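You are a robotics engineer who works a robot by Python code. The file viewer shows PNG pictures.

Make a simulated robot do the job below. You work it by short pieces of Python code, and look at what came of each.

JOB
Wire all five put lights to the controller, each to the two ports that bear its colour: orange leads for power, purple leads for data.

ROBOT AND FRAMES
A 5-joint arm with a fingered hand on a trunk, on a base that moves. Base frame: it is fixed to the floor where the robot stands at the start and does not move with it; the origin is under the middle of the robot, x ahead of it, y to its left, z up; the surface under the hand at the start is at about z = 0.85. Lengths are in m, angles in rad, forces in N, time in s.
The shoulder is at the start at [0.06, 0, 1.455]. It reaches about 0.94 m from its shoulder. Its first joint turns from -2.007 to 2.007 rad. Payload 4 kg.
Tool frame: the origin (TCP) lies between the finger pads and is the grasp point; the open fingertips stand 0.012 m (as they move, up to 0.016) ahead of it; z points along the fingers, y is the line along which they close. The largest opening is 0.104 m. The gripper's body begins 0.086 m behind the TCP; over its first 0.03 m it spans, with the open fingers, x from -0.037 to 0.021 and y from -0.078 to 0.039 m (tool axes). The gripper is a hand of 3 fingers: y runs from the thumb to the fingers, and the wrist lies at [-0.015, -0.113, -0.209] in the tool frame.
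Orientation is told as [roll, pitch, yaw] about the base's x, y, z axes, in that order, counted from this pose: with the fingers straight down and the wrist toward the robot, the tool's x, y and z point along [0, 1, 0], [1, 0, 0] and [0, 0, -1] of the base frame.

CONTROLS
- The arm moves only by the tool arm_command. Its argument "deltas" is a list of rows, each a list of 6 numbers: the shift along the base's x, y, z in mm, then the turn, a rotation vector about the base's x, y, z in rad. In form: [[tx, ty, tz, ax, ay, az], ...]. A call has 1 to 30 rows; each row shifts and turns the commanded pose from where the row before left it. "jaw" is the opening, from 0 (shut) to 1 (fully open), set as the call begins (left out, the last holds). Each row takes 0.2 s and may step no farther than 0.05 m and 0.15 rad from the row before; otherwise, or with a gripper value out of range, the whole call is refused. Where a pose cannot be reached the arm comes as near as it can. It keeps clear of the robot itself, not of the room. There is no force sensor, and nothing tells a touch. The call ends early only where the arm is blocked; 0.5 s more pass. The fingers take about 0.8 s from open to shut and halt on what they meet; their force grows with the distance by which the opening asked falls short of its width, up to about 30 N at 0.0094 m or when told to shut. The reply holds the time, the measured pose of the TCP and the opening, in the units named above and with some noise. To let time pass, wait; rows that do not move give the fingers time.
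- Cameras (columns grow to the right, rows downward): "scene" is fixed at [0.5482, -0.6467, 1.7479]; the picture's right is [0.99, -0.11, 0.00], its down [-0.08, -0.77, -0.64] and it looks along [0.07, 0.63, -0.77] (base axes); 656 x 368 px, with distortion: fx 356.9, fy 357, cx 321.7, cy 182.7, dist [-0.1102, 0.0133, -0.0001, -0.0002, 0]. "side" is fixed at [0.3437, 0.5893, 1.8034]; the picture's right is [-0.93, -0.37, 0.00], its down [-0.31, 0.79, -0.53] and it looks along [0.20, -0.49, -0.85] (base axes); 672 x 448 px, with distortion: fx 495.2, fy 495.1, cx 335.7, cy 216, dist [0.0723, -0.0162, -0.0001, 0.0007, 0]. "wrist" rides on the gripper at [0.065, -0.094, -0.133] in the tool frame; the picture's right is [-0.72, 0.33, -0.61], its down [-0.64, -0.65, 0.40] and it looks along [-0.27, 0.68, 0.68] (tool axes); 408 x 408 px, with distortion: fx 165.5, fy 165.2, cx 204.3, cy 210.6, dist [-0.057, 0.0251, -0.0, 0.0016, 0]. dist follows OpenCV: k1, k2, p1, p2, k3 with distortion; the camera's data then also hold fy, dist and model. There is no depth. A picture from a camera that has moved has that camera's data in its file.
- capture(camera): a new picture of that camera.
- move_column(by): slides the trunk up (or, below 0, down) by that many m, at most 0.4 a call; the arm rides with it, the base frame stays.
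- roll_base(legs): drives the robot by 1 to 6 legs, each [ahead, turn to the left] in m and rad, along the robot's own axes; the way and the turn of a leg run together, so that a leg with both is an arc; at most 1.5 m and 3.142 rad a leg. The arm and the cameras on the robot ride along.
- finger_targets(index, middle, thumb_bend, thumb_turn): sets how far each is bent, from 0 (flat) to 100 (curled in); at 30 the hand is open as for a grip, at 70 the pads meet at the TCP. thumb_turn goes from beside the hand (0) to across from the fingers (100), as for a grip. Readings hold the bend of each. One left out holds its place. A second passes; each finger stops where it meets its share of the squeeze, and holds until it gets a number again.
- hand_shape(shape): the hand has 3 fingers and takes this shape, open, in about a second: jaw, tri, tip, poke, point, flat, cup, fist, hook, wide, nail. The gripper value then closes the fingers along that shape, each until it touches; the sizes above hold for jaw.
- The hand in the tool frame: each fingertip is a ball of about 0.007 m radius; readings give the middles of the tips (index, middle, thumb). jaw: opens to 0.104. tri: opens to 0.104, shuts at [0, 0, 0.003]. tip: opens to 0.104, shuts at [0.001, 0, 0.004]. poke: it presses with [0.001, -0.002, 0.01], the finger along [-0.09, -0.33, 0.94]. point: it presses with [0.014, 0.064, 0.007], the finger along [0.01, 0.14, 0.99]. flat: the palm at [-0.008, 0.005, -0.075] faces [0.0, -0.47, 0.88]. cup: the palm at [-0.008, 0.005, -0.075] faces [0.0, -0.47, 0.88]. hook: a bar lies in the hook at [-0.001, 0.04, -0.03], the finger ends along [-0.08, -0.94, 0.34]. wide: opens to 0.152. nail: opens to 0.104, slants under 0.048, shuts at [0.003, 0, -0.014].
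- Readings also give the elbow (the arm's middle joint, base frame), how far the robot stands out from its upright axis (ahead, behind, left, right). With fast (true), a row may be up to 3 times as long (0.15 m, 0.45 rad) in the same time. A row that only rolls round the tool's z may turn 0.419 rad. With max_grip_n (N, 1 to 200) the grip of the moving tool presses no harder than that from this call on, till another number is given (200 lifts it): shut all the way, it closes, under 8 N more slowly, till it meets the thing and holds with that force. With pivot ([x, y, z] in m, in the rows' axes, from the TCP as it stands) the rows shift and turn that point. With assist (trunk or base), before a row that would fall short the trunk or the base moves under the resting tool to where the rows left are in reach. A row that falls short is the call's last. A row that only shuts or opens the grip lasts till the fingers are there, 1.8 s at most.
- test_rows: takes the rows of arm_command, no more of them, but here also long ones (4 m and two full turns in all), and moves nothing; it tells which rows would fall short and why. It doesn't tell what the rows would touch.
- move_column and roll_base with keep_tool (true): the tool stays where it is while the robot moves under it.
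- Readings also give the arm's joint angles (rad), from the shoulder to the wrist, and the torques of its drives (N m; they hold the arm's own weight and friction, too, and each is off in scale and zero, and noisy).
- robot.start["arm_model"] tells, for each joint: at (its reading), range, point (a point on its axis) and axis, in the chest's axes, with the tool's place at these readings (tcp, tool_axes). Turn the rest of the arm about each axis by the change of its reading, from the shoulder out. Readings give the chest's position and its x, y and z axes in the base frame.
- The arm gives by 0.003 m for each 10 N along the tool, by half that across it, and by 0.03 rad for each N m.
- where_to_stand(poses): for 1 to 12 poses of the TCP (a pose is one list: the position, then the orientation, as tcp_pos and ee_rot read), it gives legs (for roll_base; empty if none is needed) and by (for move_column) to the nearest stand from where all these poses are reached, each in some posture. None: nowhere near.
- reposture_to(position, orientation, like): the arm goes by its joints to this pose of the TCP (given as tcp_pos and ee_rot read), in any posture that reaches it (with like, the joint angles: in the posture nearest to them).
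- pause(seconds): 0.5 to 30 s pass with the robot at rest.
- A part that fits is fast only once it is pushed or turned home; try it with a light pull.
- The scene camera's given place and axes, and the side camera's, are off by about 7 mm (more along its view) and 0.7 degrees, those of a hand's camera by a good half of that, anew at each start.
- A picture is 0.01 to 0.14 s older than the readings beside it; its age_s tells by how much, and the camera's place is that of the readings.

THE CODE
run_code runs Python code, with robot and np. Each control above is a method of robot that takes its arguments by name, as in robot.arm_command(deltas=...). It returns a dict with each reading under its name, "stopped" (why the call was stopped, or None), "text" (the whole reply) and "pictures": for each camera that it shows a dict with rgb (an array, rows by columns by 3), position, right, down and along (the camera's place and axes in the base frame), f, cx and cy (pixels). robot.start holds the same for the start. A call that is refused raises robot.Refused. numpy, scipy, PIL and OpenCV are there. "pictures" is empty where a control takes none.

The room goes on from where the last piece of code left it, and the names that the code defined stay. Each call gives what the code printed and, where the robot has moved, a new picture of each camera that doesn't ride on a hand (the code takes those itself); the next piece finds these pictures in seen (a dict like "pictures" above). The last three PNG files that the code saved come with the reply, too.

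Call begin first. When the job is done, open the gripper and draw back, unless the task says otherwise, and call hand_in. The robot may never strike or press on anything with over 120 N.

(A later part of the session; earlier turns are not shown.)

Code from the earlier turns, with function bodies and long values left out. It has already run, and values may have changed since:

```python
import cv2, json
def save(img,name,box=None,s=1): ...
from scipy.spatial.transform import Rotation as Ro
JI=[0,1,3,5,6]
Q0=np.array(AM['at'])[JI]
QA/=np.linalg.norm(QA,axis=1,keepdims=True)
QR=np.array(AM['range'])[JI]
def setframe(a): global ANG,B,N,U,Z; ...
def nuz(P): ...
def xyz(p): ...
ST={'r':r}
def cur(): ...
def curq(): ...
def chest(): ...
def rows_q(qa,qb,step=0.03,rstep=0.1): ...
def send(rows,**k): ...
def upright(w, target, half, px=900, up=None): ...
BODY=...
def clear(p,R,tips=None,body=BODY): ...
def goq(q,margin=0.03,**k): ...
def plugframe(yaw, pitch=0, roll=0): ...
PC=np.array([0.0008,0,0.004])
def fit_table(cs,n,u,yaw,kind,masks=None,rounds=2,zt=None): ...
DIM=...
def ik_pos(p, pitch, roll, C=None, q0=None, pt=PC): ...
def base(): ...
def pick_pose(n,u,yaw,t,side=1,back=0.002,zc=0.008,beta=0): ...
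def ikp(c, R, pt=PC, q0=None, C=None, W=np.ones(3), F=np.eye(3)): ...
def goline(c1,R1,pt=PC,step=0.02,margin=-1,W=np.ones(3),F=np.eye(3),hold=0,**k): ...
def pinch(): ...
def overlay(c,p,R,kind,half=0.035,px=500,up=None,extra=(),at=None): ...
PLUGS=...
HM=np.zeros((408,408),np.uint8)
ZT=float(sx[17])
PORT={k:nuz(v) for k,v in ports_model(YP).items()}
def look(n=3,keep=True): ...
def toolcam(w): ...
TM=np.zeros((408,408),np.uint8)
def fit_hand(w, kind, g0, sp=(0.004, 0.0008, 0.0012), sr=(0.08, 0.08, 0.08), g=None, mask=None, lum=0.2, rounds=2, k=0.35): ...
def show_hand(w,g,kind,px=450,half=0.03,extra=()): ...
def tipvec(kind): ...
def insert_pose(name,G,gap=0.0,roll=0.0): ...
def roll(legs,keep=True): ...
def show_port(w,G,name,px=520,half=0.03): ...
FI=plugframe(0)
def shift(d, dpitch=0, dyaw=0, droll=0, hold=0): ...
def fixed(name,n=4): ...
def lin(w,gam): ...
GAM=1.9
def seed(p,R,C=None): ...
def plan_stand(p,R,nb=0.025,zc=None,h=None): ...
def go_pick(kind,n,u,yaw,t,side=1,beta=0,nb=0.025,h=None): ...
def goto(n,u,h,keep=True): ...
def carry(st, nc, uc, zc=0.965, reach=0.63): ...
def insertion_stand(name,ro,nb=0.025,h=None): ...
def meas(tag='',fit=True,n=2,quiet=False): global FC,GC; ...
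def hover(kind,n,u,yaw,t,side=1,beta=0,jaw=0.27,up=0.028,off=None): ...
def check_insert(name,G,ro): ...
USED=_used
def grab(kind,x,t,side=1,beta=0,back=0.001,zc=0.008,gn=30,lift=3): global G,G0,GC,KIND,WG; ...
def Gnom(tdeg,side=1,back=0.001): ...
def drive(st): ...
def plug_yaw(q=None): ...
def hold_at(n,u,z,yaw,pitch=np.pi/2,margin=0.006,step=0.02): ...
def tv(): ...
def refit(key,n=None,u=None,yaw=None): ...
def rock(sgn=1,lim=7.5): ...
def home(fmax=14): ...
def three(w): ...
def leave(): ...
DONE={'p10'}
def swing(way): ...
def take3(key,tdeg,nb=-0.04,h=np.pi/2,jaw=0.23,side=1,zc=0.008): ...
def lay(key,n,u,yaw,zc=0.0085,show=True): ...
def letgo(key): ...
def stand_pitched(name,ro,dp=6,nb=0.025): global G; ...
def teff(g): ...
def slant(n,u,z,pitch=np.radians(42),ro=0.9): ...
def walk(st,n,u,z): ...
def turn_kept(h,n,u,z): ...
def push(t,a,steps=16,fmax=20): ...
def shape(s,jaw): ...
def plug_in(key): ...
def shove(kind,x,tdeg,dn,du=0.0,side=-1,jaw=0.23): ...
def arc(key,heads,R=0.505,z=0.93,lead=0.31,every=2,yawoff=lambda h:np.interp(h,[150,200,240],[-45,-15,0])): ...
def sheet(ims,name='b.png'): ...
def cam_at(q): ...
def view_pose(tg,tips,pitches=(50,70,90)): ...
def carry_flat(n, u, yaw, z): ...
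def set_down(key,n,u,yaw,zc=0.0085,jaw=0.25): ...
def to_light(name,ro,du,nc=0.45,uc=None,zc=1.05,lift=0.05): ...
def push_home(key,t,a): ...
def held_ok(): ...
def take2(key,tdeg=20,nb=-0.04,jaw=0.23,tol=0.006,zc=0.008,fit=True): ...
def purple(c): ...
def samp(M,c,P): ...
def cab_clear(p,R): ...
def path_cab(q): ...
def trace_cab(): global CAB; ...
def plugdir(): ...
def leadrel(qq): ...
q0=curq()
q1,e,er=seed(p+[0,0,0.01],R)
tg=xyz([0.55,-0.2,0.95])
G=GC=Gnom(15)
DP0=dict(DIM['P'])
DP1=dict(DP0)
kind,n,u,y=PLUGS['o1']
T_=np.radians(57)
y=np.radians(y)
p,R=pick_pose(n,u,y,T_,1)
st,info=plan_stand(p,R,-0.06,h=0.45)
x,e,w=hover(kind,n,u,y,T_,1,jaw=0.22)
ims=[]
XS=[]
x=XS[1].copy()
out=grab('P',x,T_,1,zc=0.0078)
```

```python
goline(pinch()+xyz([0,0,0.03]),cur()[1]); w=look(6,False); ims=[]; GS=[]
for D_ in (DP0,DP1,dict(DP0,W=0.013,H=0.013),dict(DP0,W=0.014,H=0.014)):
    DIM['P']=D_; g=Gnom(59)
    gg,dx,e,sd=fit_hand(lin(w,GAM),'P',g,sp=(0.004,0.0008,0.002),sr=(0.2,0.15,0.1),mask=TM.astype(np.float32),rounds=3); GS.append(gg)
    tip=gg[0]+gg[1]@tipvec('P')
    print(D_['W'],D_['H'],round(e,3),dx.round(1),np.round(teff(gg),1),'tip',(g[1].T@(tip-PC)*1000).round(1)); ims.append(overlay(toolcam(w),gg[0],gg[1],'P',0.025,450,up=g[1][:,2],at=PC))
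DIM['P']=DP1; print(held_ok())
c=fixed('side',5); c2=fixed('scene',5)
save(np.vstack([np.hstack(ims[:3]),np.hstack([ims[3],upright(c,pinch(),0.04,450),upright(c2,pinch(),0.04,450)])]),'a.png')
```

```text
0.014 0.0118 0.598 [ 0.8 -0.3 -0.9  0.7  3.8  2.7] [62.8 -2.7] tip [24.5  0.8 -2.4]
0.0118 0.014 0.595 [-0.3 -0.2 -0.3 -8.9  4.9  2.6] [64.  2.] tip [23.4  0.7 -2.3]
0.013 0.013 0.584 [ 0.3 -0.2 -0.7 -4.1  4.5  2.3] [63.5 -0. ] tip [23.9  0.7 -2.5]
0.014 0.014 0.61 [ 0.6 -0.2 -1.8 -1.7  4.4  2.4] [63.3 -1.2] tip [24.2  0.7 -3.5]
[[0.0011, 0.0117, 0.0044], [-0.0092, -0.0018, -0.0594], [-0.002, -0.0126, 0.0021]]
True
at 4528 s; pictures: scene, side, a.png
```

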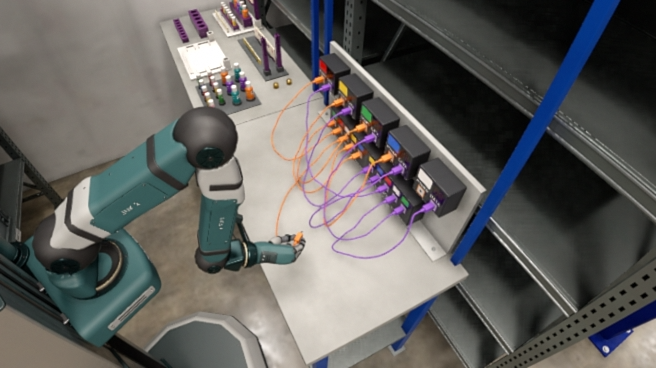

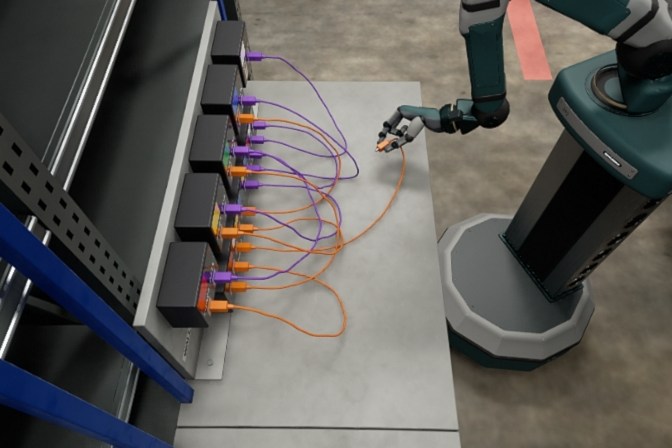

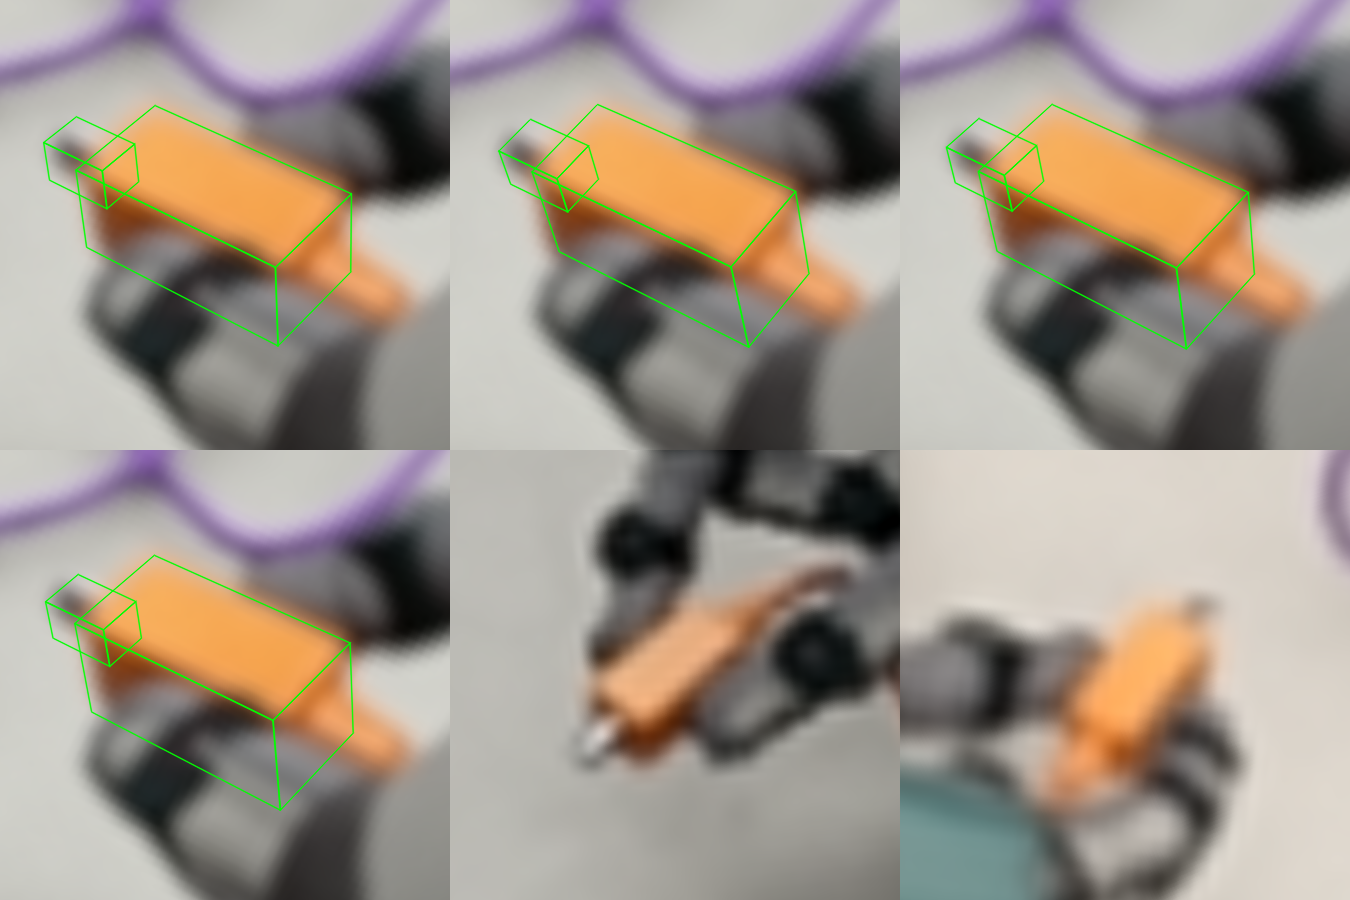

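```python
DIM['P']=DP0; G=GC=GS[0]; RO_=np.radians(-14)
st,info=insertion_stand('LP_white',RO_,0.029,h=-0.35); assert info['reach']<0.675
goline(pinch()+xyz([0,0.02,0.05]),cur()[1])
carry(st,0.44,-0.25,zc=1.02)
print(nuz(pinch()).round(3), curq().round(2), held_ok(), leadrel(curq()))
check_insert('LP_white',G,RO_)
p,R,pt=insert_pose('LP_white',G,0.085,RO_); q1,e,er=seed(p+[0,0,0.03],R); q0=curq(); print(q1.round(2),e,er)
for s in np.linspace(0,1,6): print(round(s,2),leadrel(q0+s*(q1-q0)))
p,R,pt=insert_pose('LP_white',G,-0.009,RO_)
for cc,rad in BODY: print(nuz(p+R@np.array(cc)).round(3),rad)
c=fixed('side',2); c2=fixed('scene',2); tg=xyz([0.5,-0.22,0.98])
save(np.hstack([upright(c,tg,0.22,550),upright(c2,tg,0.22,550)]),'a.png')
```

```text
insert stand [ 0.029  0.2   -0.35 ] {'psi': np.float64(-46.1), 'd': np.float64(0.641), 'reach': np.float64(0.65)} (np.float64(0.0167), 'lights', 8)
carry -0.25 -0.25 -0.25
no way with the hand kept [(True, np.float64(2.4704681098749486), 1, np.float64(1.4178888057724717)), (True, np.float64(3.8127171973046377), -1, np.float64(-1.7237038478173217))]
Traceback (most recent call last):
  File "code215", line 4, in <module>
    carry(st,0.44,-0.25,zc=1.02)
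    ~~~~~^^^^^^^^^^^^^^^^^^^^^^^
  File "code47", line 14, in carry
    assert goto(*st); print('base',np.round(base(),3),'t',ST['r']['clock'])
           ~~~~^^^^^
AssertionError
at 4542 s; pictures: scene, side
```

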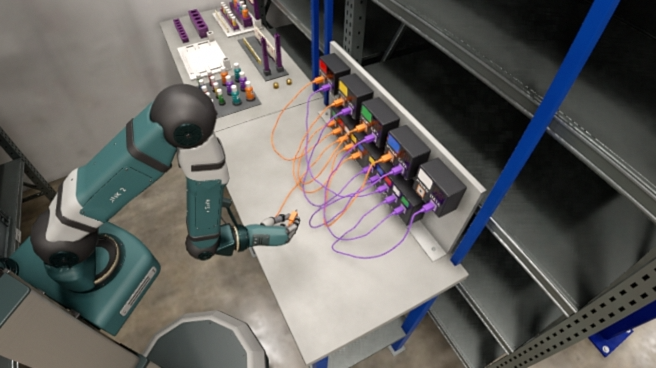

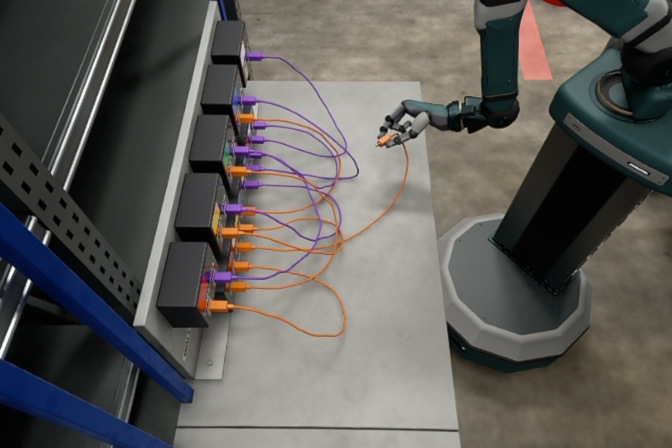

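```python
print(ST['r']['text'][:1500]); print(nuz(pinch()).round(3), curq().round(2), held_ok(), np.round(base(),3), chest()[0])
print(ik_pos(xyz([0.44,-0.25,1.02]),np.pi/2,1.2))
```

```text
clock: 4542.3
tcp_pos: [0.5173, -0.1214, 0.9729]
ee_rot: [1.112, -0.051, -0.584]
gripper_width: 0.0102
shape: tip
bend: [66.0, 100.0, 66.0, 100.0]
fingertips: [[0.0012, 0.0125, 0.0043], [-0.0092, -0.0018, -0.0594], [-0.0005, -0.01, 0.0022]]
joint angles: [0.81, 0.869, 0.0, 2.552, 0.0, -1.52, 1.241]
joint torques: [-0.19, -13.82, 0.14, 0.06, 0.17, -1.25, 0.11]
elbow: [0.3722, -0.2052, 1.3976]
trunk travel left (down, up): [-0.721, 0.269]
robot x, y, heading: [0.0712, -0.3297, 1.085]
stands out: [0.411, 0.286, 0.326, 0.331]
chest position: [0.0704, -0.3308, 1.2078]
chest axes: [[0.4683, 0.8836, 0.0], [-0.8836, 0.4683, 0.0], [0.0, 0.0, 1.0]]
cut short: leg 1
[[0.0012, 0.0125, 0.0043], [-0.0092, -0.0018, -0.0594], [-0.0005, -0.01, 0.0022]]
[ 0.442 -0.297  0.972] [ 0.81  0.87  2.55 -1.52  1.24] True [-0.053 -0.334  0.715] [ 0.0704 -0.3308  1.2078]
(array([0.707 , 0.4524, 1.9549, 0.7342, 1.2   ]), np.float64(8.696790953952055e-10))
at 4542 s; pictures: none, as the robot has not moved
```

```python
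q=curq(); s0=(q[1]-Q0[1])+(q[2]-Q0[2])+(q[3]-Q0[3])+np.arcsin(-QA[4][2]); print(np.degrees(s0),QR.round(2).tolist())
P0=nuz(pinch()); P1=np.array([0.46,-0.26,1.02]); 
for s in (0.15,0.35,0.6,0.8,1.0):
    qq,e=ik_pos(xyz(P0+(P1-P0)*min(1,2*s)),s0+(np.pi/2-s0)*s,q[4]+(0.9-q[4])*s); assert e<0.002
    r=goq(qq,margin=0.02); print(nuz(pinch()).round(3),curq().round(2),r['stopped'],r['text'].splitlines()[-1][:150],'yaw %.0f'%plug_yaw())
    if np.abs(curq()-qq).max()>0.05: break
print(held_ok())
c=fixed('side',2); c2=fixed('scene',2); tg=xyz([0.5,-0.22,0.98])
save(np.hstack([upright(c,tg,0.22,550),upright(c2,tg,0.22,550)]),'a.png')
```

```text
18.924729234019853 [[-1.95, 1.95], [-0.31, 2.71], [0.03, 2.57], [-2.01, 2.01], [-3.0, 3.0]]
[ 0.451 -0.286  0.983] [ 0.78  0.64  2.56 -1.11  1.19] None chest axes: [[0.468, 0.8838, -0.0001], [-0.8838, 0.468, 0.0001], [0.0001, 0.0, 1.0]] yaw 41
[ 0.453 -0.271  1.005] [ 0.75  0.39  2.5  -0.56  1.13] None chest axes: [[0.468, 0.8837, -0.0001], [-0.8837, 0.468, 0.0001], [0.0001, 0.0, 1.0]] yaw 47
[ 0.459 -0.261  1.022] [0.73 0.32 2.27 0.06 1.03] None chest axes: [[0.468, 0.8837, 0.0], [-0.8837, 0.468, 0.0], [0.0, 0.0, 1.0]] yaw 60
[ 0.462 -0.261  1.019] [0.73 0.4  2.07 0.42 0.97] None chest axes: [[0.468, 0.8837, -0.0003], [-0.8837, 0.468, 0.0004], [0.0005, 0.0001, 1.0]] yaw 72
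[ 0.46  -0.262  1.019] [0.73 0.52 1.83 0.79 0.9 ] None chest axes: [[0.468, 0.8837, 0.0], [-0.8837, 0.468, 0.0001], [0.0001, 0.0, 1.0]] yaw 89
[[0.001, 0.0121, 0.0035], [-0.0081, -0.0023, -0.0591], [-0.0022, -0.011, 0.0026]]
True
at 4549 s; pictures: scene, side, a.png
```

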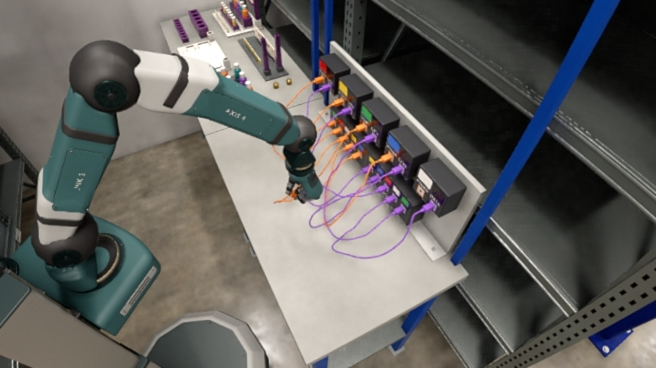

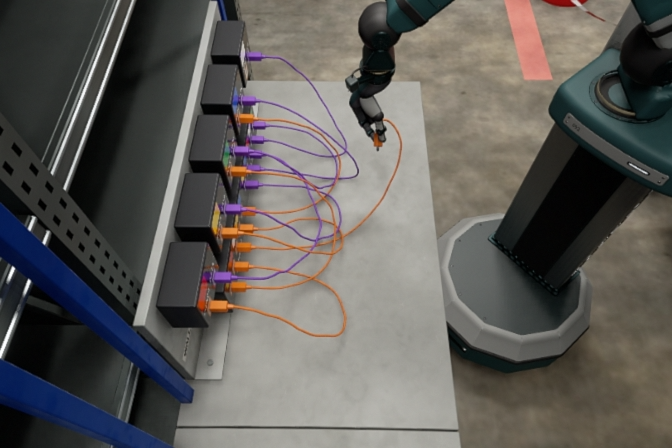

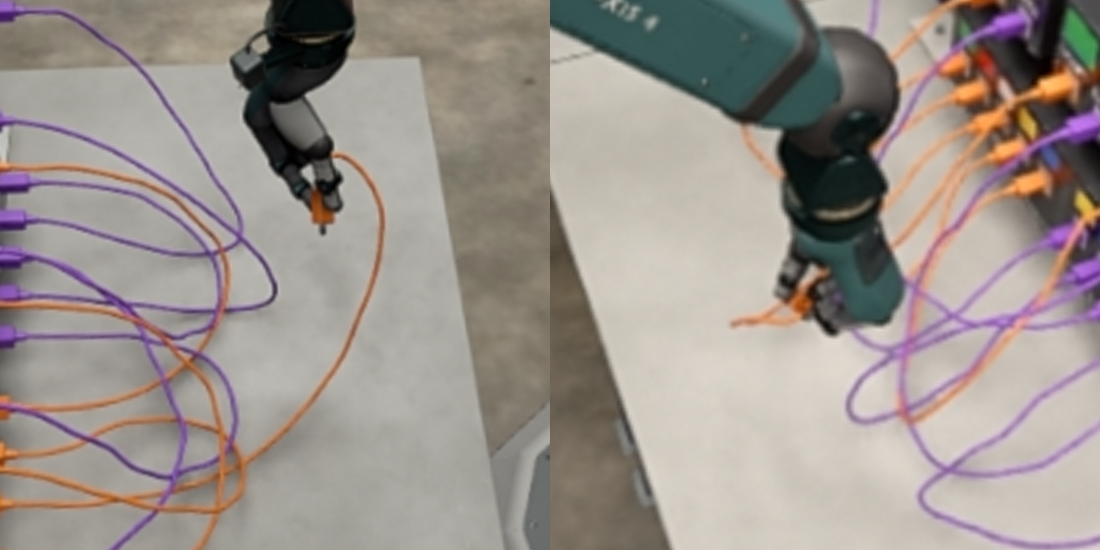

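```python
hold_at(0.45,-0.25,1.02,50)
st=(0.029,0.2,-0.35)
assert goto(0.029,-0.245,0.0); print(np.round(base(),3),ST['r']['text'].splitlines()[-1][:60])
roll([[0,-np.pi/2-base()[2]]]); print(np.round(base(),3),ST['r']['text'].splitlines()[-1][:60])
assert goto(*st); print(np.round(base(),3),ST['r']['text'].splitlines()[-1][:60])
print(nuz(pinch()).round(3), curq().round(2), held_ok(), leadrel(curq()))
w=look(5,False); gg,dx,e,sd=fit_hand(lin(w,GAM),'P',G,sp=(0.004,0.0006,0.001),sr=(0.1,0.15,0.1),mask=TM.astype(np.float32),rounds=3); print(dx.round(1),round(e,2),np.round(teff(gg),1))
check_insert('LP_white',gg,RO_)
p,R,pt=insert_pose('LP_white',gg,0.085,RO_); q1,e,er=seed(p+[0,0,0.03],R); q0=curq(); print(q1.round(2),e,er)
for s in np.linspace(0,1,6): print(round(s,2),leadrel(q0+s*(q1-q0)))
p,R,pt=insert_pose('LP_white',gg,-0.009,RO_)
for cc,rad in BODY: print(nuz(p+R@np.array(cc)).round(3),rad)
c=fixed('side',2); tg=xyz([0.5,-0.22,0.98])
save(np.hstack([upright(c,tg,0.22,550),show_hand(w,gg,'P',550)]),'a.png')
```

```text
hold [ 0.45  -0.25   1.021] yaw 50 q [0.7  0.44 1.98 0.73 1.62] 
[ 0.028 -0.248 -0.003] chest axes: [[0.9339, 0.3575, -0.0001], [-0.3575, 0.9339, 0.
[ 0.028 -0.248 -1.555] chest axes: [[0.3748, -0.9271, 0.0001], [0.9271, 0.3748, -0.
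[ 0.029  0.196 -0.354] chest axes: [[0.9999, 0.0137, 0.0], [-0.0137, 0.9999, 0.0001
[[0.0007, 0.0121, 0.0041], [-0.0081, -0.0023, -0.0591], [-0.0018, -0.0102, 0.0024]]
[ 0.445 -0.253  1.021] [0.58 0.77 1.39 0.98 0.66] True ([0.446, -0.251, 1.018], 'yaw 51 pitch -43', 'lead in plug', [1.0, 0.08, 0.03], np.float64(0.246))
[  3.   -1.    1.3   8.6  15.1 -12.2] 0.87 [77.6  5.9]
final q [ 0.4308  1.3675  0.8932 -0.7092  1.1618] err 0.0 [  4.6  -0.8 -14.4] clear (np.float64(0.058), 'lights', 7) cam n [ 0.6282 -0.2775  1.1082]
[ 0.52  1.13  1.34 -0.96  1.11] 4.2626948959213904e-05 [ 0.0175 -0.0098 -0.3455]
0.0 ([0.445, -0.251, 1.018], 'yaw 50 pitch -43', 'lead in plug', [1.0, 0.08, 0.03], np.float64(0.246))
0.2 ([0.503, -0.314, 0.987], 'yaw 28 pitch -43', 'lead in plug', [0.8, 0.53, -0.28], np.float64(0.249))
0.4 ([0.556, -0.369, 0.982], 'yaw 10 pitch -35', 'lead in plug', [0.43, 0.82, -0.39], np.float64(0.278))
0.6 ([0.599, -0.408, 0.999], 'yaw 0 pitch -21', 'lead in plug', [0.09, 0.93, -0.35], np.float64(0.313))
0.8 ([0.627, -0.427, 1.034], 'yaw -4 pitch -5', 'lead in plug', [-0.14, 0.96, -0.23], np.float64(0.341))
1.0 ([0.636, -0.423, 1.076], 'yaw -3 pitch 11', 'lead in plug', [-0.29, 0.95, -0.08], np.float64(0.355))
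[ 0.502 -0.337  1.036] 0.05
[ 0.544 -0.361  1.039] 0.048
[ 0.577 -0.382  1.042] 0.042
[ 0.611 -0.405  1.053] 0.032
[ 0.635 -0.425  1.061] 0.028
[ 0.658 -0.446  1.068] 0.026
[ 0.589 -0.312  1.098] 0.021
[ 0.651 -0.389  1.05 ] 0.022
at 4598 s; pictures: scene, side, a.png
```

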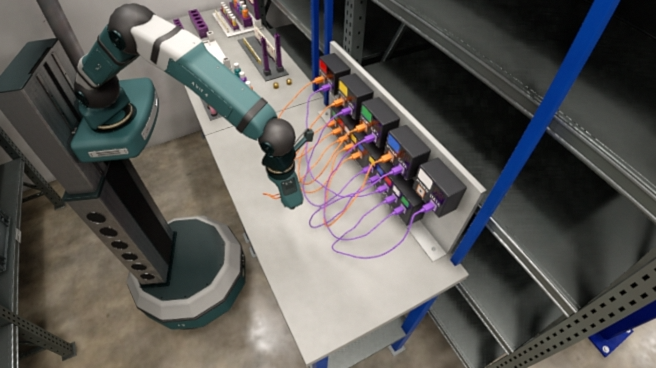

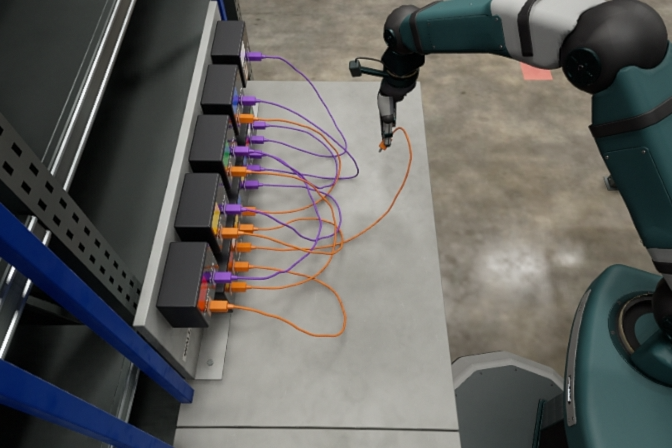

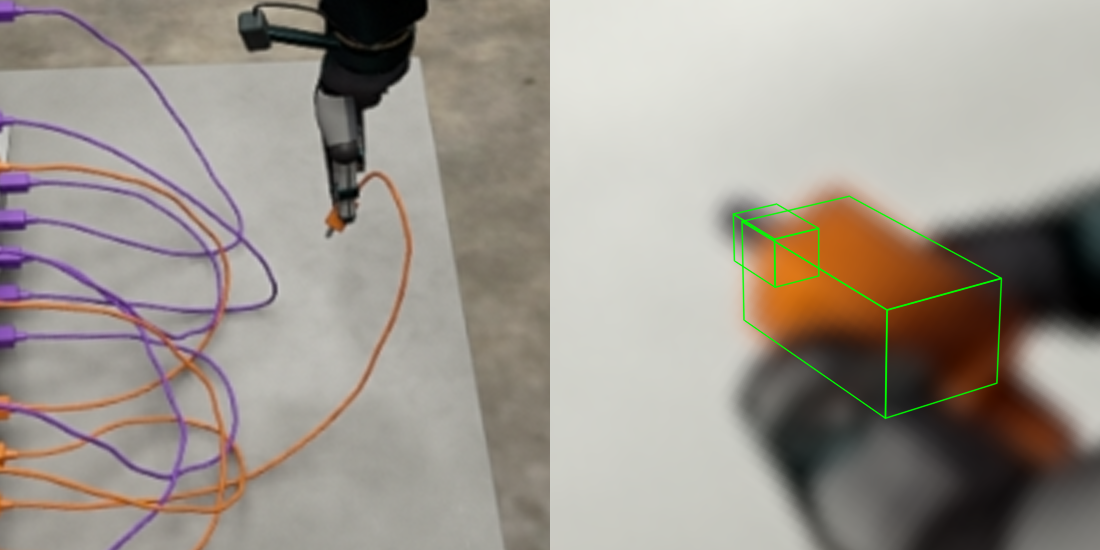

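```python
def multifit(w,ts=(15,30,45,60),rs=(-30,-10,10,30),mask=TM):
    out=[]
    for t0 in ts:
        for r0 in rs:
            g=Gnom(t0); g=(g[0],g[1]@Ro.from_rotvec([np.radians(r0),0,0]).as_matrix())
            gg,dx,e,sd=fit_hand(lin(w,GAM),'P',g,sp=(0.004,0.001,0.003),sr=(0.2,0.15,0.1),mask=mask.astype(np.float32),rounds=3,lum=0.05)
            out.append((e,t0,r0,gg))
    out.sort(key=lambda x:x[0])
    for e,t0,r0,gg in out[:6]: print(round(e,2),t0,r0,np.round(teff(gg),1),(gg[1].T@(gg[0]-PC)*1000).round(1),'yaw in grip %.0f'%np.degrees(np.arcsin(gg[1][1,0])))
    return out
o=multifit(w); c=fixed('side',5); pt,Rt=cur()
save(np.vstack([np.hstack([overlay(toolcam(w),*o[i][3],'P',0.028,450,up=Gnom(57)[1][:,2],at=PC) for i in (0,2,4)]),np.hstack([overlay(c,pt+Rt@o[i][3][0],Rt@o[i][3][1],'P',0.04,450,up=Z,at=pinch()) for i in (0,2,4)])]),'a.png')
```

```text
0.58 60 -30 [91.9 19.8] [ 4.4 -0.1  2.7] yaw in grip 19
0.59 30 30 [ 30.2 -24.8] [ 0.2 -0.  -2.5] yaw in grip 11
0.6 60 -10 [91.4 19.9] [4.  0.  2.9] yaw in grip 19
0.61 15 30 [ 20.8 -30. ] [ 0.4 -0.2 -3.4] yaw in grip 10
0.61 45 30 [ 34.3 -19.3] [-0.1  0.2 -2.8] yaw in grip 17
0.61 30 10 [ 29.9 -22.8] [ 0.3 -0.1 -2.3] yaw in grip 10
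at 4598 s; pictures: a.png
```

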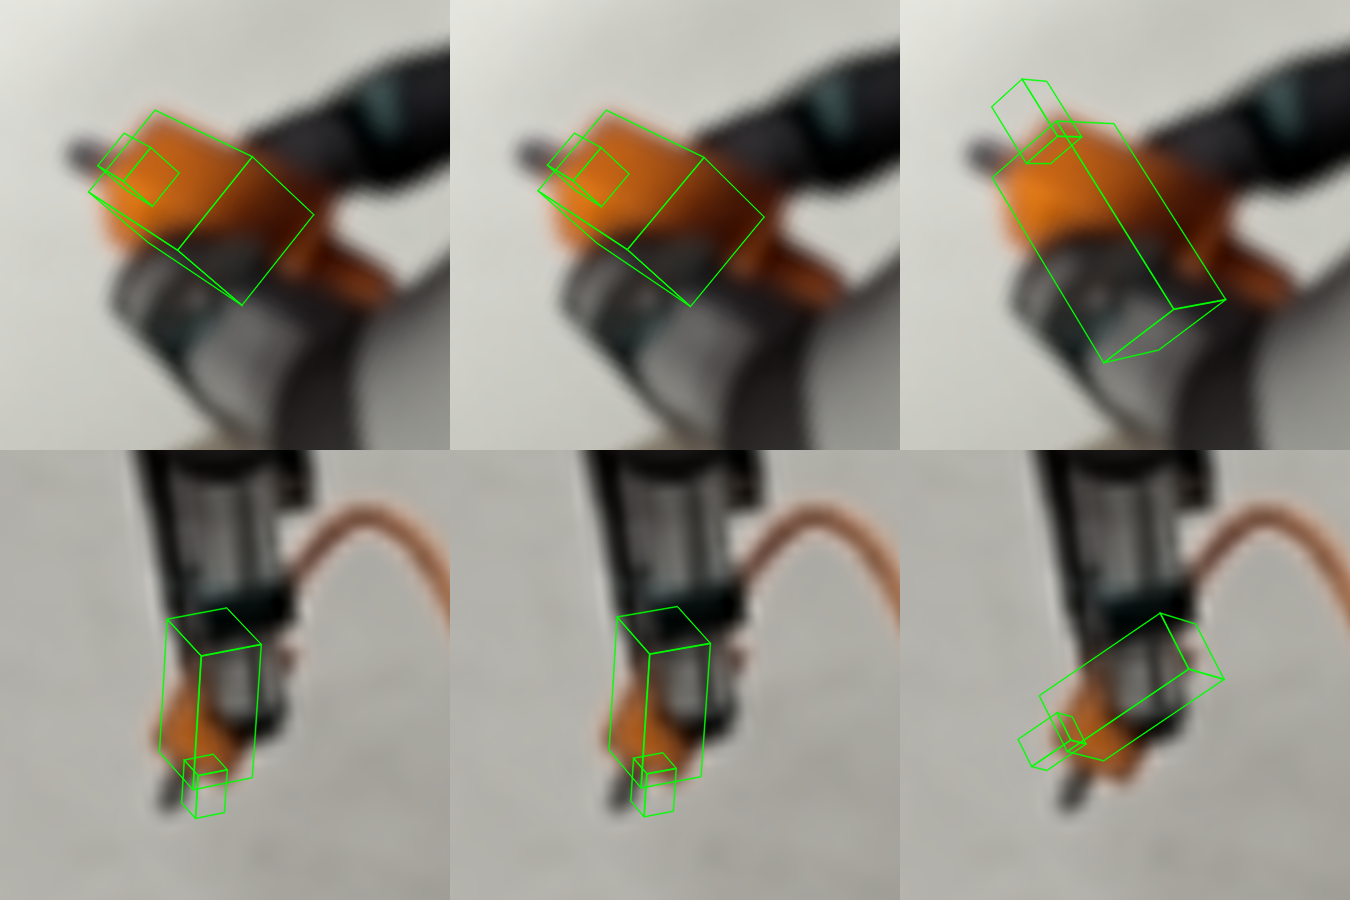

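```python
Rh=plugframe(0,0,np.radians(-5))@G[1].T
q1,e,er=ikp(xyz([0.50,-0.28,1.03]),Rh,G[0],W=np.array([1,1,0.3]),F=B); print(q1.round(2),e,np.degrees(er).round(1),leadrel(q1))
q0=curq(); s0=np.pi/2; s1=(q1[1]-Q0[1])+(q1[2]-Q0[2])+(q1[3]-Q0[3])+np.arcsin(-QA[4][2]); P0=nuz(pinch()); P1=np.array([0.50,-0.28,1.03])
rows=[]; qa=q0
for s in (0.25,0.5,0.75,1):
    qq,e=ik_pos(xyz(P0+(P1-P0)*s),s0+(s1-s0)*s,q0[4]+(q1[4]-q0[4])*s,q0=qa); assert e<0.002
    rr,P=rows_q(qa,qq); assert min(clear(*x) for x in P[1:])[0]>0.02; rows+=list(rr); qa=qq
send(rows); print(nuz(pinch()).round(3),curq().round(2),held_ok())
w=look(5,False); ims=[]; GS=[]
for D_ in (DP0,DP1):
    DIM['P']=D_; g=Gnom(62)
    gg,dx,e,sd=fit_hand(lin(w,GAM),'P',g,sp=(0.004,0.0008,0.002),sr=(0.2,0.15,0.1),mask=TM.astype(np.float32),rounds=3); GS.append(gg)
    tip=gg[0]+gg[1]@tipvec('P')
    print(D_['W'],D_['H'],round(e,3),dx.round(1),np.round(teff(gg),1),'tip',(g[1].T@(tip-PC)*1000).round(1)); ims.append(overlay(toolcam(w),gg[0],gg[1],'P',0.025,450,up=g[1][:,2],at=PC))
c=fixed('side',3); pt,Rt=cur()
save(np.hstack(ims+[overlay(c,pt+Rt@gg[0],Rt@gg[1],'P',0.06,450,up=Z,at=pinch())]),'a.png')
```

```text
[ 0.54  0.74  2.14 -1.    1.19] 1.7955340851385073e-06 [-0.2  0.  -7. ] ([0.5, -0.28, 1.03], 'yaw -7 pitch -0', 'lead in plug', [0.29, 0.78, -0.55], np.float64(0.226))
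[[0.0007, 0.0121, 0.0041], [-0.0081, -0.0023, -0.0591], [-0.0019, -0.0113, 0.0014]]
[ 0.501 -0.28   1.03 ] [ 0.54  0.74  2.13 -0.99  1.19] True
0.014 0.0118 0.587 [ 0.6 -0.4  0.  -3.8 -2.6  4.1] [59.3 -1.7] tip [24.3  1.3  1. ]
0.0118 0.014 0.575 [-0.3 -0.2  0.6 -9.  -2.5  4.1] [59.6  0.9] tip [23.4  1.4  1.4]
at 4603 s; pictures: scene, side, a.png
```

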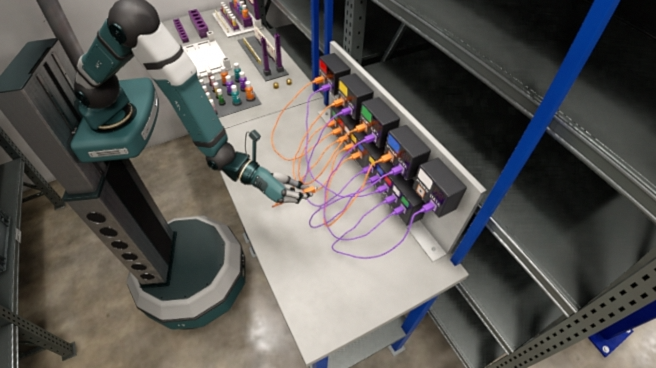

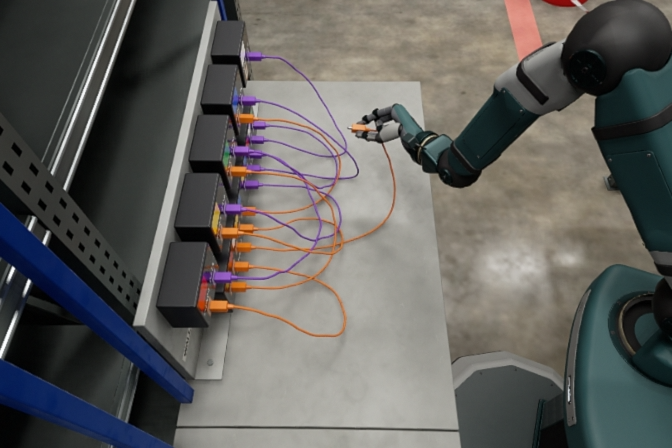

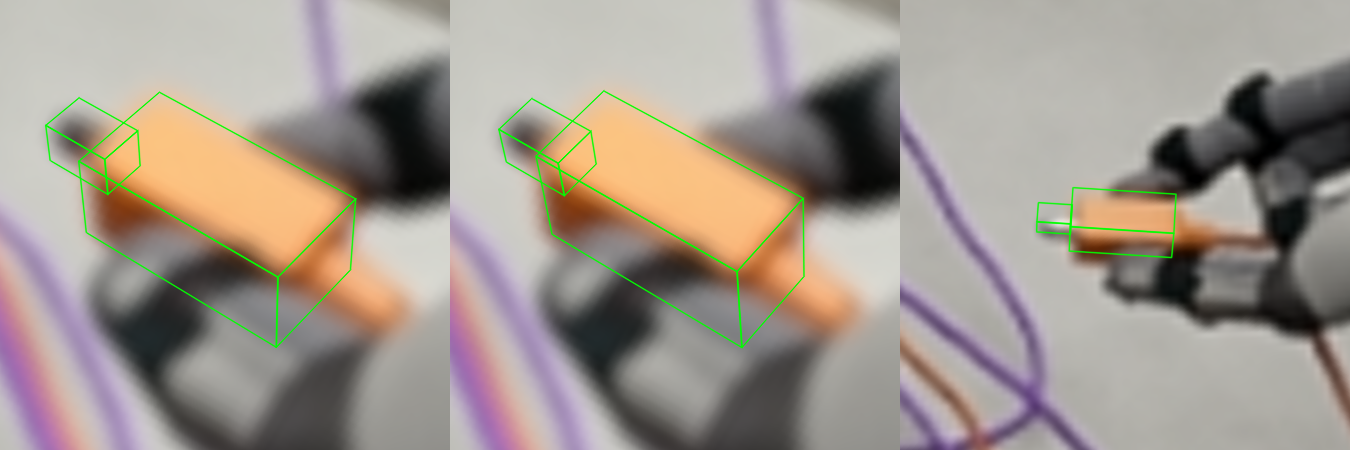

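```python
DIM['P']=DP0; G=GC=GS[0]; NAME='LP_white'; ROLL=RO_=np.radians(-12); KIND='P'; WI=np.array([0.2,1,1])
check_insert(NAME,G,RO_)
p,R,pt=insert_pose(NAME,G,0.075,RO_); goline(p+R@pt+[0,0,0.02],R,pt,step=0.03,W=np.array([1,1,0.5]),F=FI,margin=0.01)
p,R,pt=insert_pose(NAME,G,0.022,RO_); goline(p+R@pt,R,pt,step=0.015,W=WI,F=FI,margin=0.003)
TQ0=np.array(ST['r']['joint torques'])[JI]
w,t,a=meas('far'); print(np.round(teff(GC),1),ST['r']['clock'],held_ok())
w,t,a=meas('far'); print(np.round(teff(GC),1),ST['r']['clock'])
save(np.hstack([show_port(w,GC,NAME,600,0.04),np.clip(cv2.resize(np.asarray(w['rgb'],np.float32),(600,600),interpolation=cv2.INTER_CUBIC),0,255)]),'a.png')
```

```text
final q [ 0.4344  1.2469  0.8431 -0.1376  1.2002] err 0.0 [ 5.7 -0.2  0.8] clear (np.float64(0.0497), 'lights', 7) cam n [ 0.6559 -0.3125  1.1731]
far tip [-20.7, 1.0, 2.0] ang [0.1, 3.3, -6.6] F [-0.5, 0.3, 0.1] fit [1.1, -0.6, 0.2, 3.9, -3.1, -0.7] 0.54 np 5 0.14
[[0.0007, 0.0121, 0.0041], [-0.0081, -0.0023, -0.0591], [-0.0005, -0.0116, 0.0036]]
[56.4 -3.3] 4606.4 True
far tip [-21.2, 1.4, 1.3] ang [0.5, 2.5, -8.7] F [-1.0, 0.2, 0.1] fit [0.5, -0.3, -0.0, 1.9, -2.4, -0.2] 0.51 np 5 0.14
[57.  -2.5] 4606.9
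at 4607 s; pictures: scene, side, a.png
```

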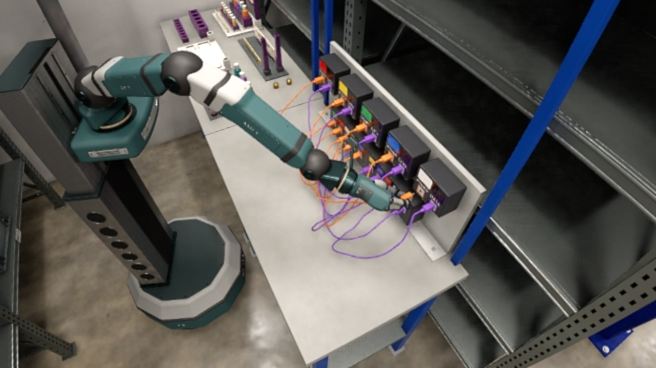

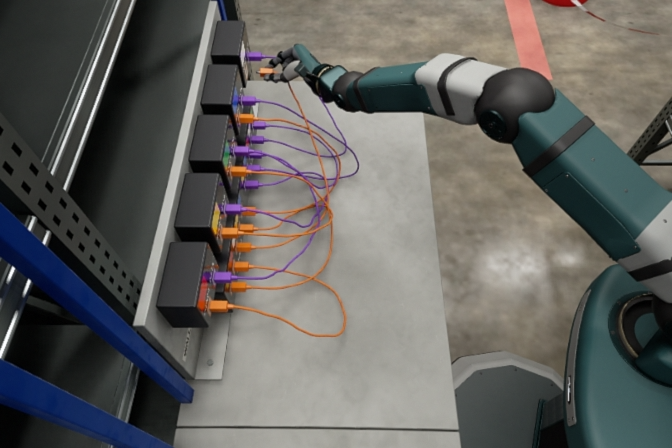

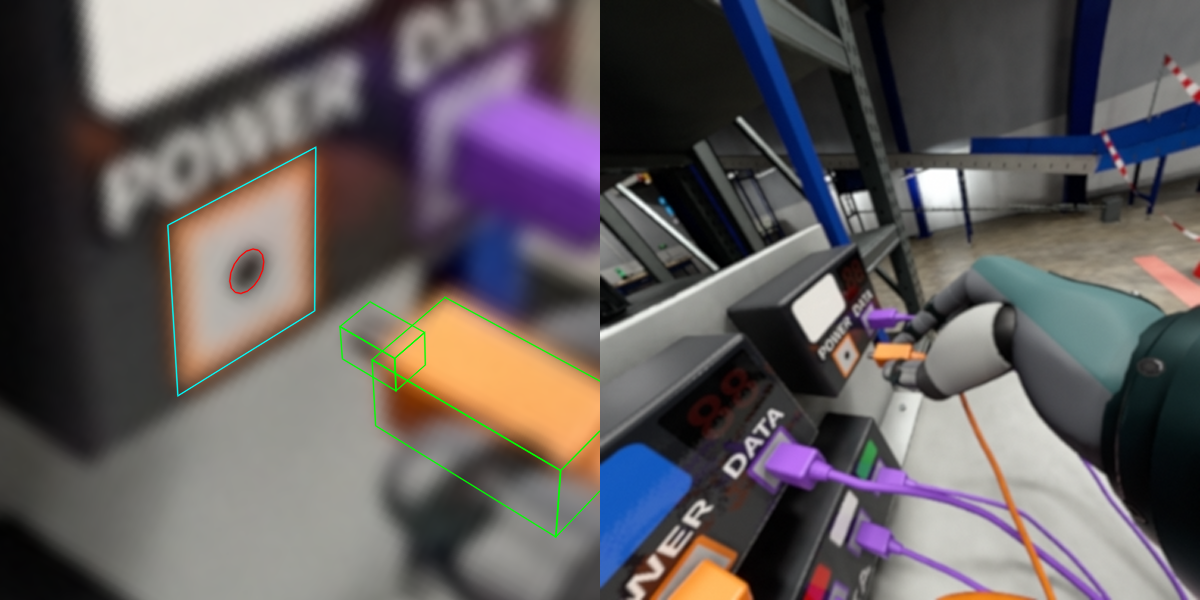

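```python
G=GC
shift([-7-t[0],-t[1],0.1-t[2]],dpitch=-1-a[1],dyaw=-a[0]); w,t,a=meas('7mm'); tq=[np.array(ST['r']['joint torques'])[JI]]
ok=False
for i in range(4):
    shift([min(3.8,-3.2-t[0]),-0.85*t[1],0.85*(0.1-t[2])]); w,t,a=meas('adj'); tq.append(np.array(ST['r']['joint torques'])[JI])
    if abs(t[1])<0.45 and abs(t[2]-0.1)<0.5: ok=True; break
    if teff(GC)[0]<48: break
print(ok,np.round(teff(GC),1),ST['r']['clock']); TQ0=np.mean(tq,0); G=GC
if ok:
    st_,w,t,a=push(t,a); print(st_,np.round(teff(GC),1),ST['r']['clock'])
save(three(w),'c.png')
```

```text
7mm tip [-6.8, -1.3, 0.0] ang [0.4, -0.1, -4.1] F [-2.4, 2.9, 1.7] fit [-0.1, -0.2, -0.2, -0.5, -0.5, -0.3] 0.48 np 4 0.12
adj tip [-3.1, 0.2, 0.2] ang [1.7, 1.0, -3.7] F [-3.7, 3.4, 2.1] fit [-0.1, -0.1, -0.1, -0.2, -1.7, 0.8] 0.49 np 4 0.14
True [55.3 -3.1] 4609.7
push tip [-1.8, 0.4, -0.4] ang [1.4, 0.7, -2.7] F [1.6, -2.1, -1.3] fit [-0.0, -0.0, -0.2, 0.6, 0.2, -0.2] 0.46 np 4 0.12
push tip [-0.5, 0.7, 0.7] ang [2.4, 1.3, -2.4] F [4.8, -2.9, -1.6] fit [-0.3, 0.1, -0.3, 0.8, -0.4, 0.6] 0.49 np 4 0.1
push tip [1.1, 0.1, 0.8] ang [3.3, 1.4, -4.2] F [5.1, -2.3, -2.3] fit [-1.3, 0.1, -0.2, -1.2, -0.3, 1.6] 0.46 np 4 0.08
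push tip [1.2, 0.2, 0.7] ang [2.8, 0.7, -3.9] F [3.2, 1.7, -0.5] fit [-1.4, 0.1, -0.2, -1.0, 0.4, 1.2] 0.46 np 4 0.1
push tip [1.8, 0.2, 1.0] ang [1.2, 0.9, -2.1] F [4.6, 3.7, 0.1] fit [-1.5, -0.2, -0.0, 0.1, -0.0, -0.4] 0.49 np 4 0.11
push tip [2.0, 0.3, 1.0] ang [1.7, -0.0, -2.5] F [9.9, 1.3, -1.0] fit [-1.9, -0.0, -0.3, -0.3, 1.0, 0.1] 0.47 np 3 0.21
push tip [3.2, 0.7, 1.1] ang [2.2, -0.9, -2.4] F [11.5, 4.2, 0.2] fit [-2.3, -0.1, -0.2, -0.8, 2.1, 0.8] 0.52 np 3 0.12
push tip [7.0, 0.9, 1.0] ang [0.8, -0.1, 1.0] F [10.9, 1.8, -0.9] fit [-1.7, -0.4, 0.2, 2.4, 1.2, -0.9] 0.61 np 4 0.12
in [56.6 -3.7] 4618.5
at 4619 s; pictures: scene, side, c.png
```

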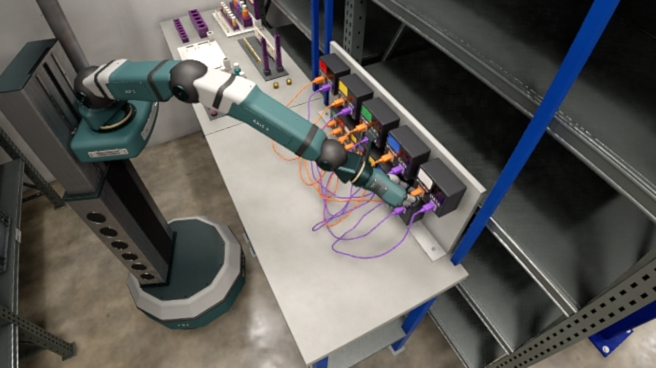

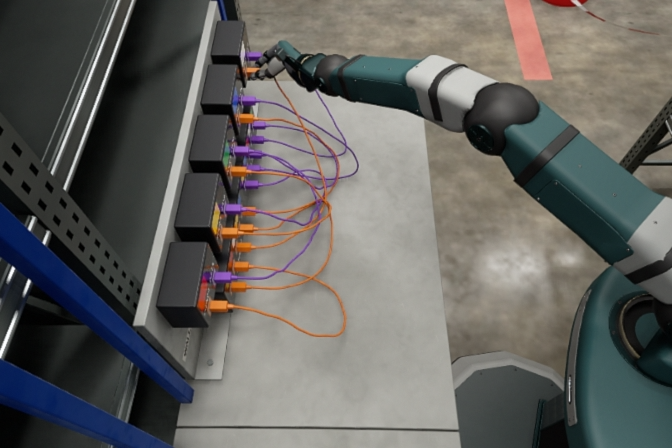

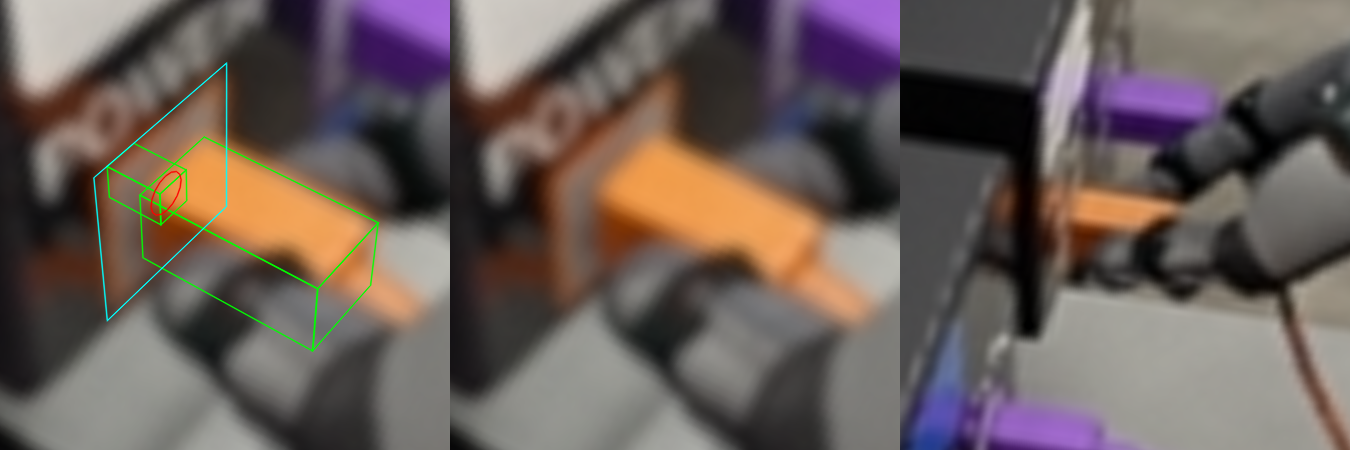

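```python
h_=home(15); print(h_); w,t,a=meas('end'); print(held_ok()); save(three(w),'c.png')
```

```text
press tip [7.5, 0.8, 1.4] ang [0.9, -0.5, 0.8] F [12.7, 0.2, -0.4] fit [-1.8, -0.5, 0.3, 2.1, 1.6, -0.8] 0.66 np 3 0.13
press tip [7.5, 0.7, 1.2] ang [0.6, -1.4, -0.2] F [16.3, -0.1, -1.2] fit [-2.1, -0.4, 0.2, 1.2, 2.5, -1.1] 0.59 np 3 0.15
pulled [-4.4  1.9 -1.1] tip [7.7 1.  1.4] held
pressed [14.   0.3 -1.8] [7.6 1.1 0.8] [ 0.9 -1.9 -0.7]
unloaded [-1.2  0.9 -1.4]
True
end tip [8.0, 0.8, 1.1] ang [0.3, 1.6, -0.8] F [-1.8, 1.6, -1.1] fit [-0.1, -0.5, 0.3, 1.1, -0.3, -1.4] 0.67 np 4 0.11
[[0.0019, 0.0109, 0.0032], [-0.0083, -0.0024, -0.0593], [-0.0006, -0.0094, 0.0023]]
True
at 4635 s; pictures: scene, side, c.png
```

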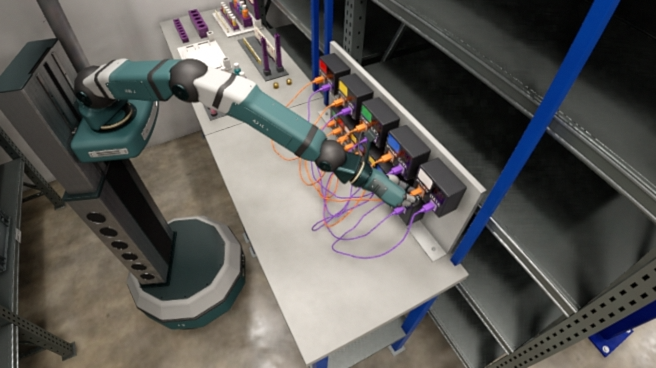

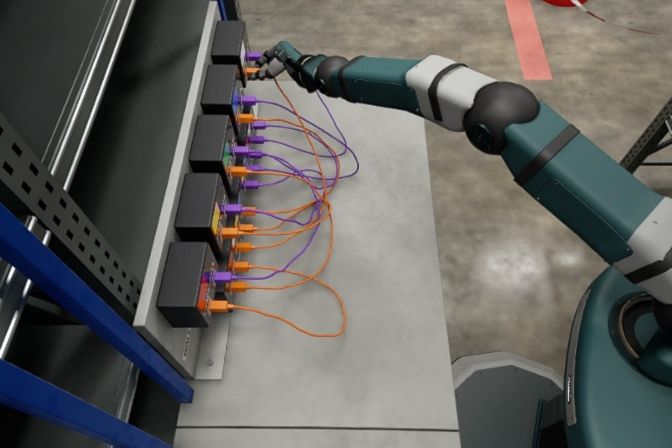

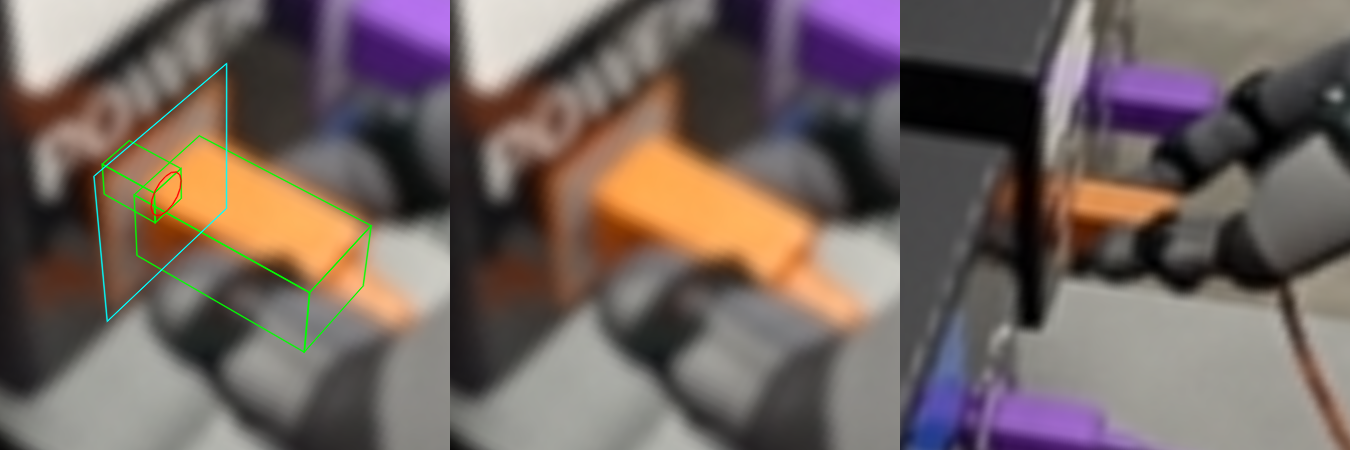

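```python
ROLL=0.0; leave(); DONE.add('o1'); print(len(USED),sorted(USED))
```

```text
seated LP_white [-0.4 -0.3 -0.  -3.9 -2.5 -0.5] 0.64
20 ['CD_blue', 'CD_green', 'CD_red', 'CD_white', 'CD_yellow', 'CP_blue', 'CP_green', 'CP_red', 'CP_white', 'CP_yellow', 'LD_blue', 'LD_green', 'LD_red', 'LD_white', 'LD_yellow', 'LP_blue', 'LP_green', 'LP_red', 'LP_white', 'LP_yellow']
at 4644 s; pictures: scene, side, a.png, b.png
```

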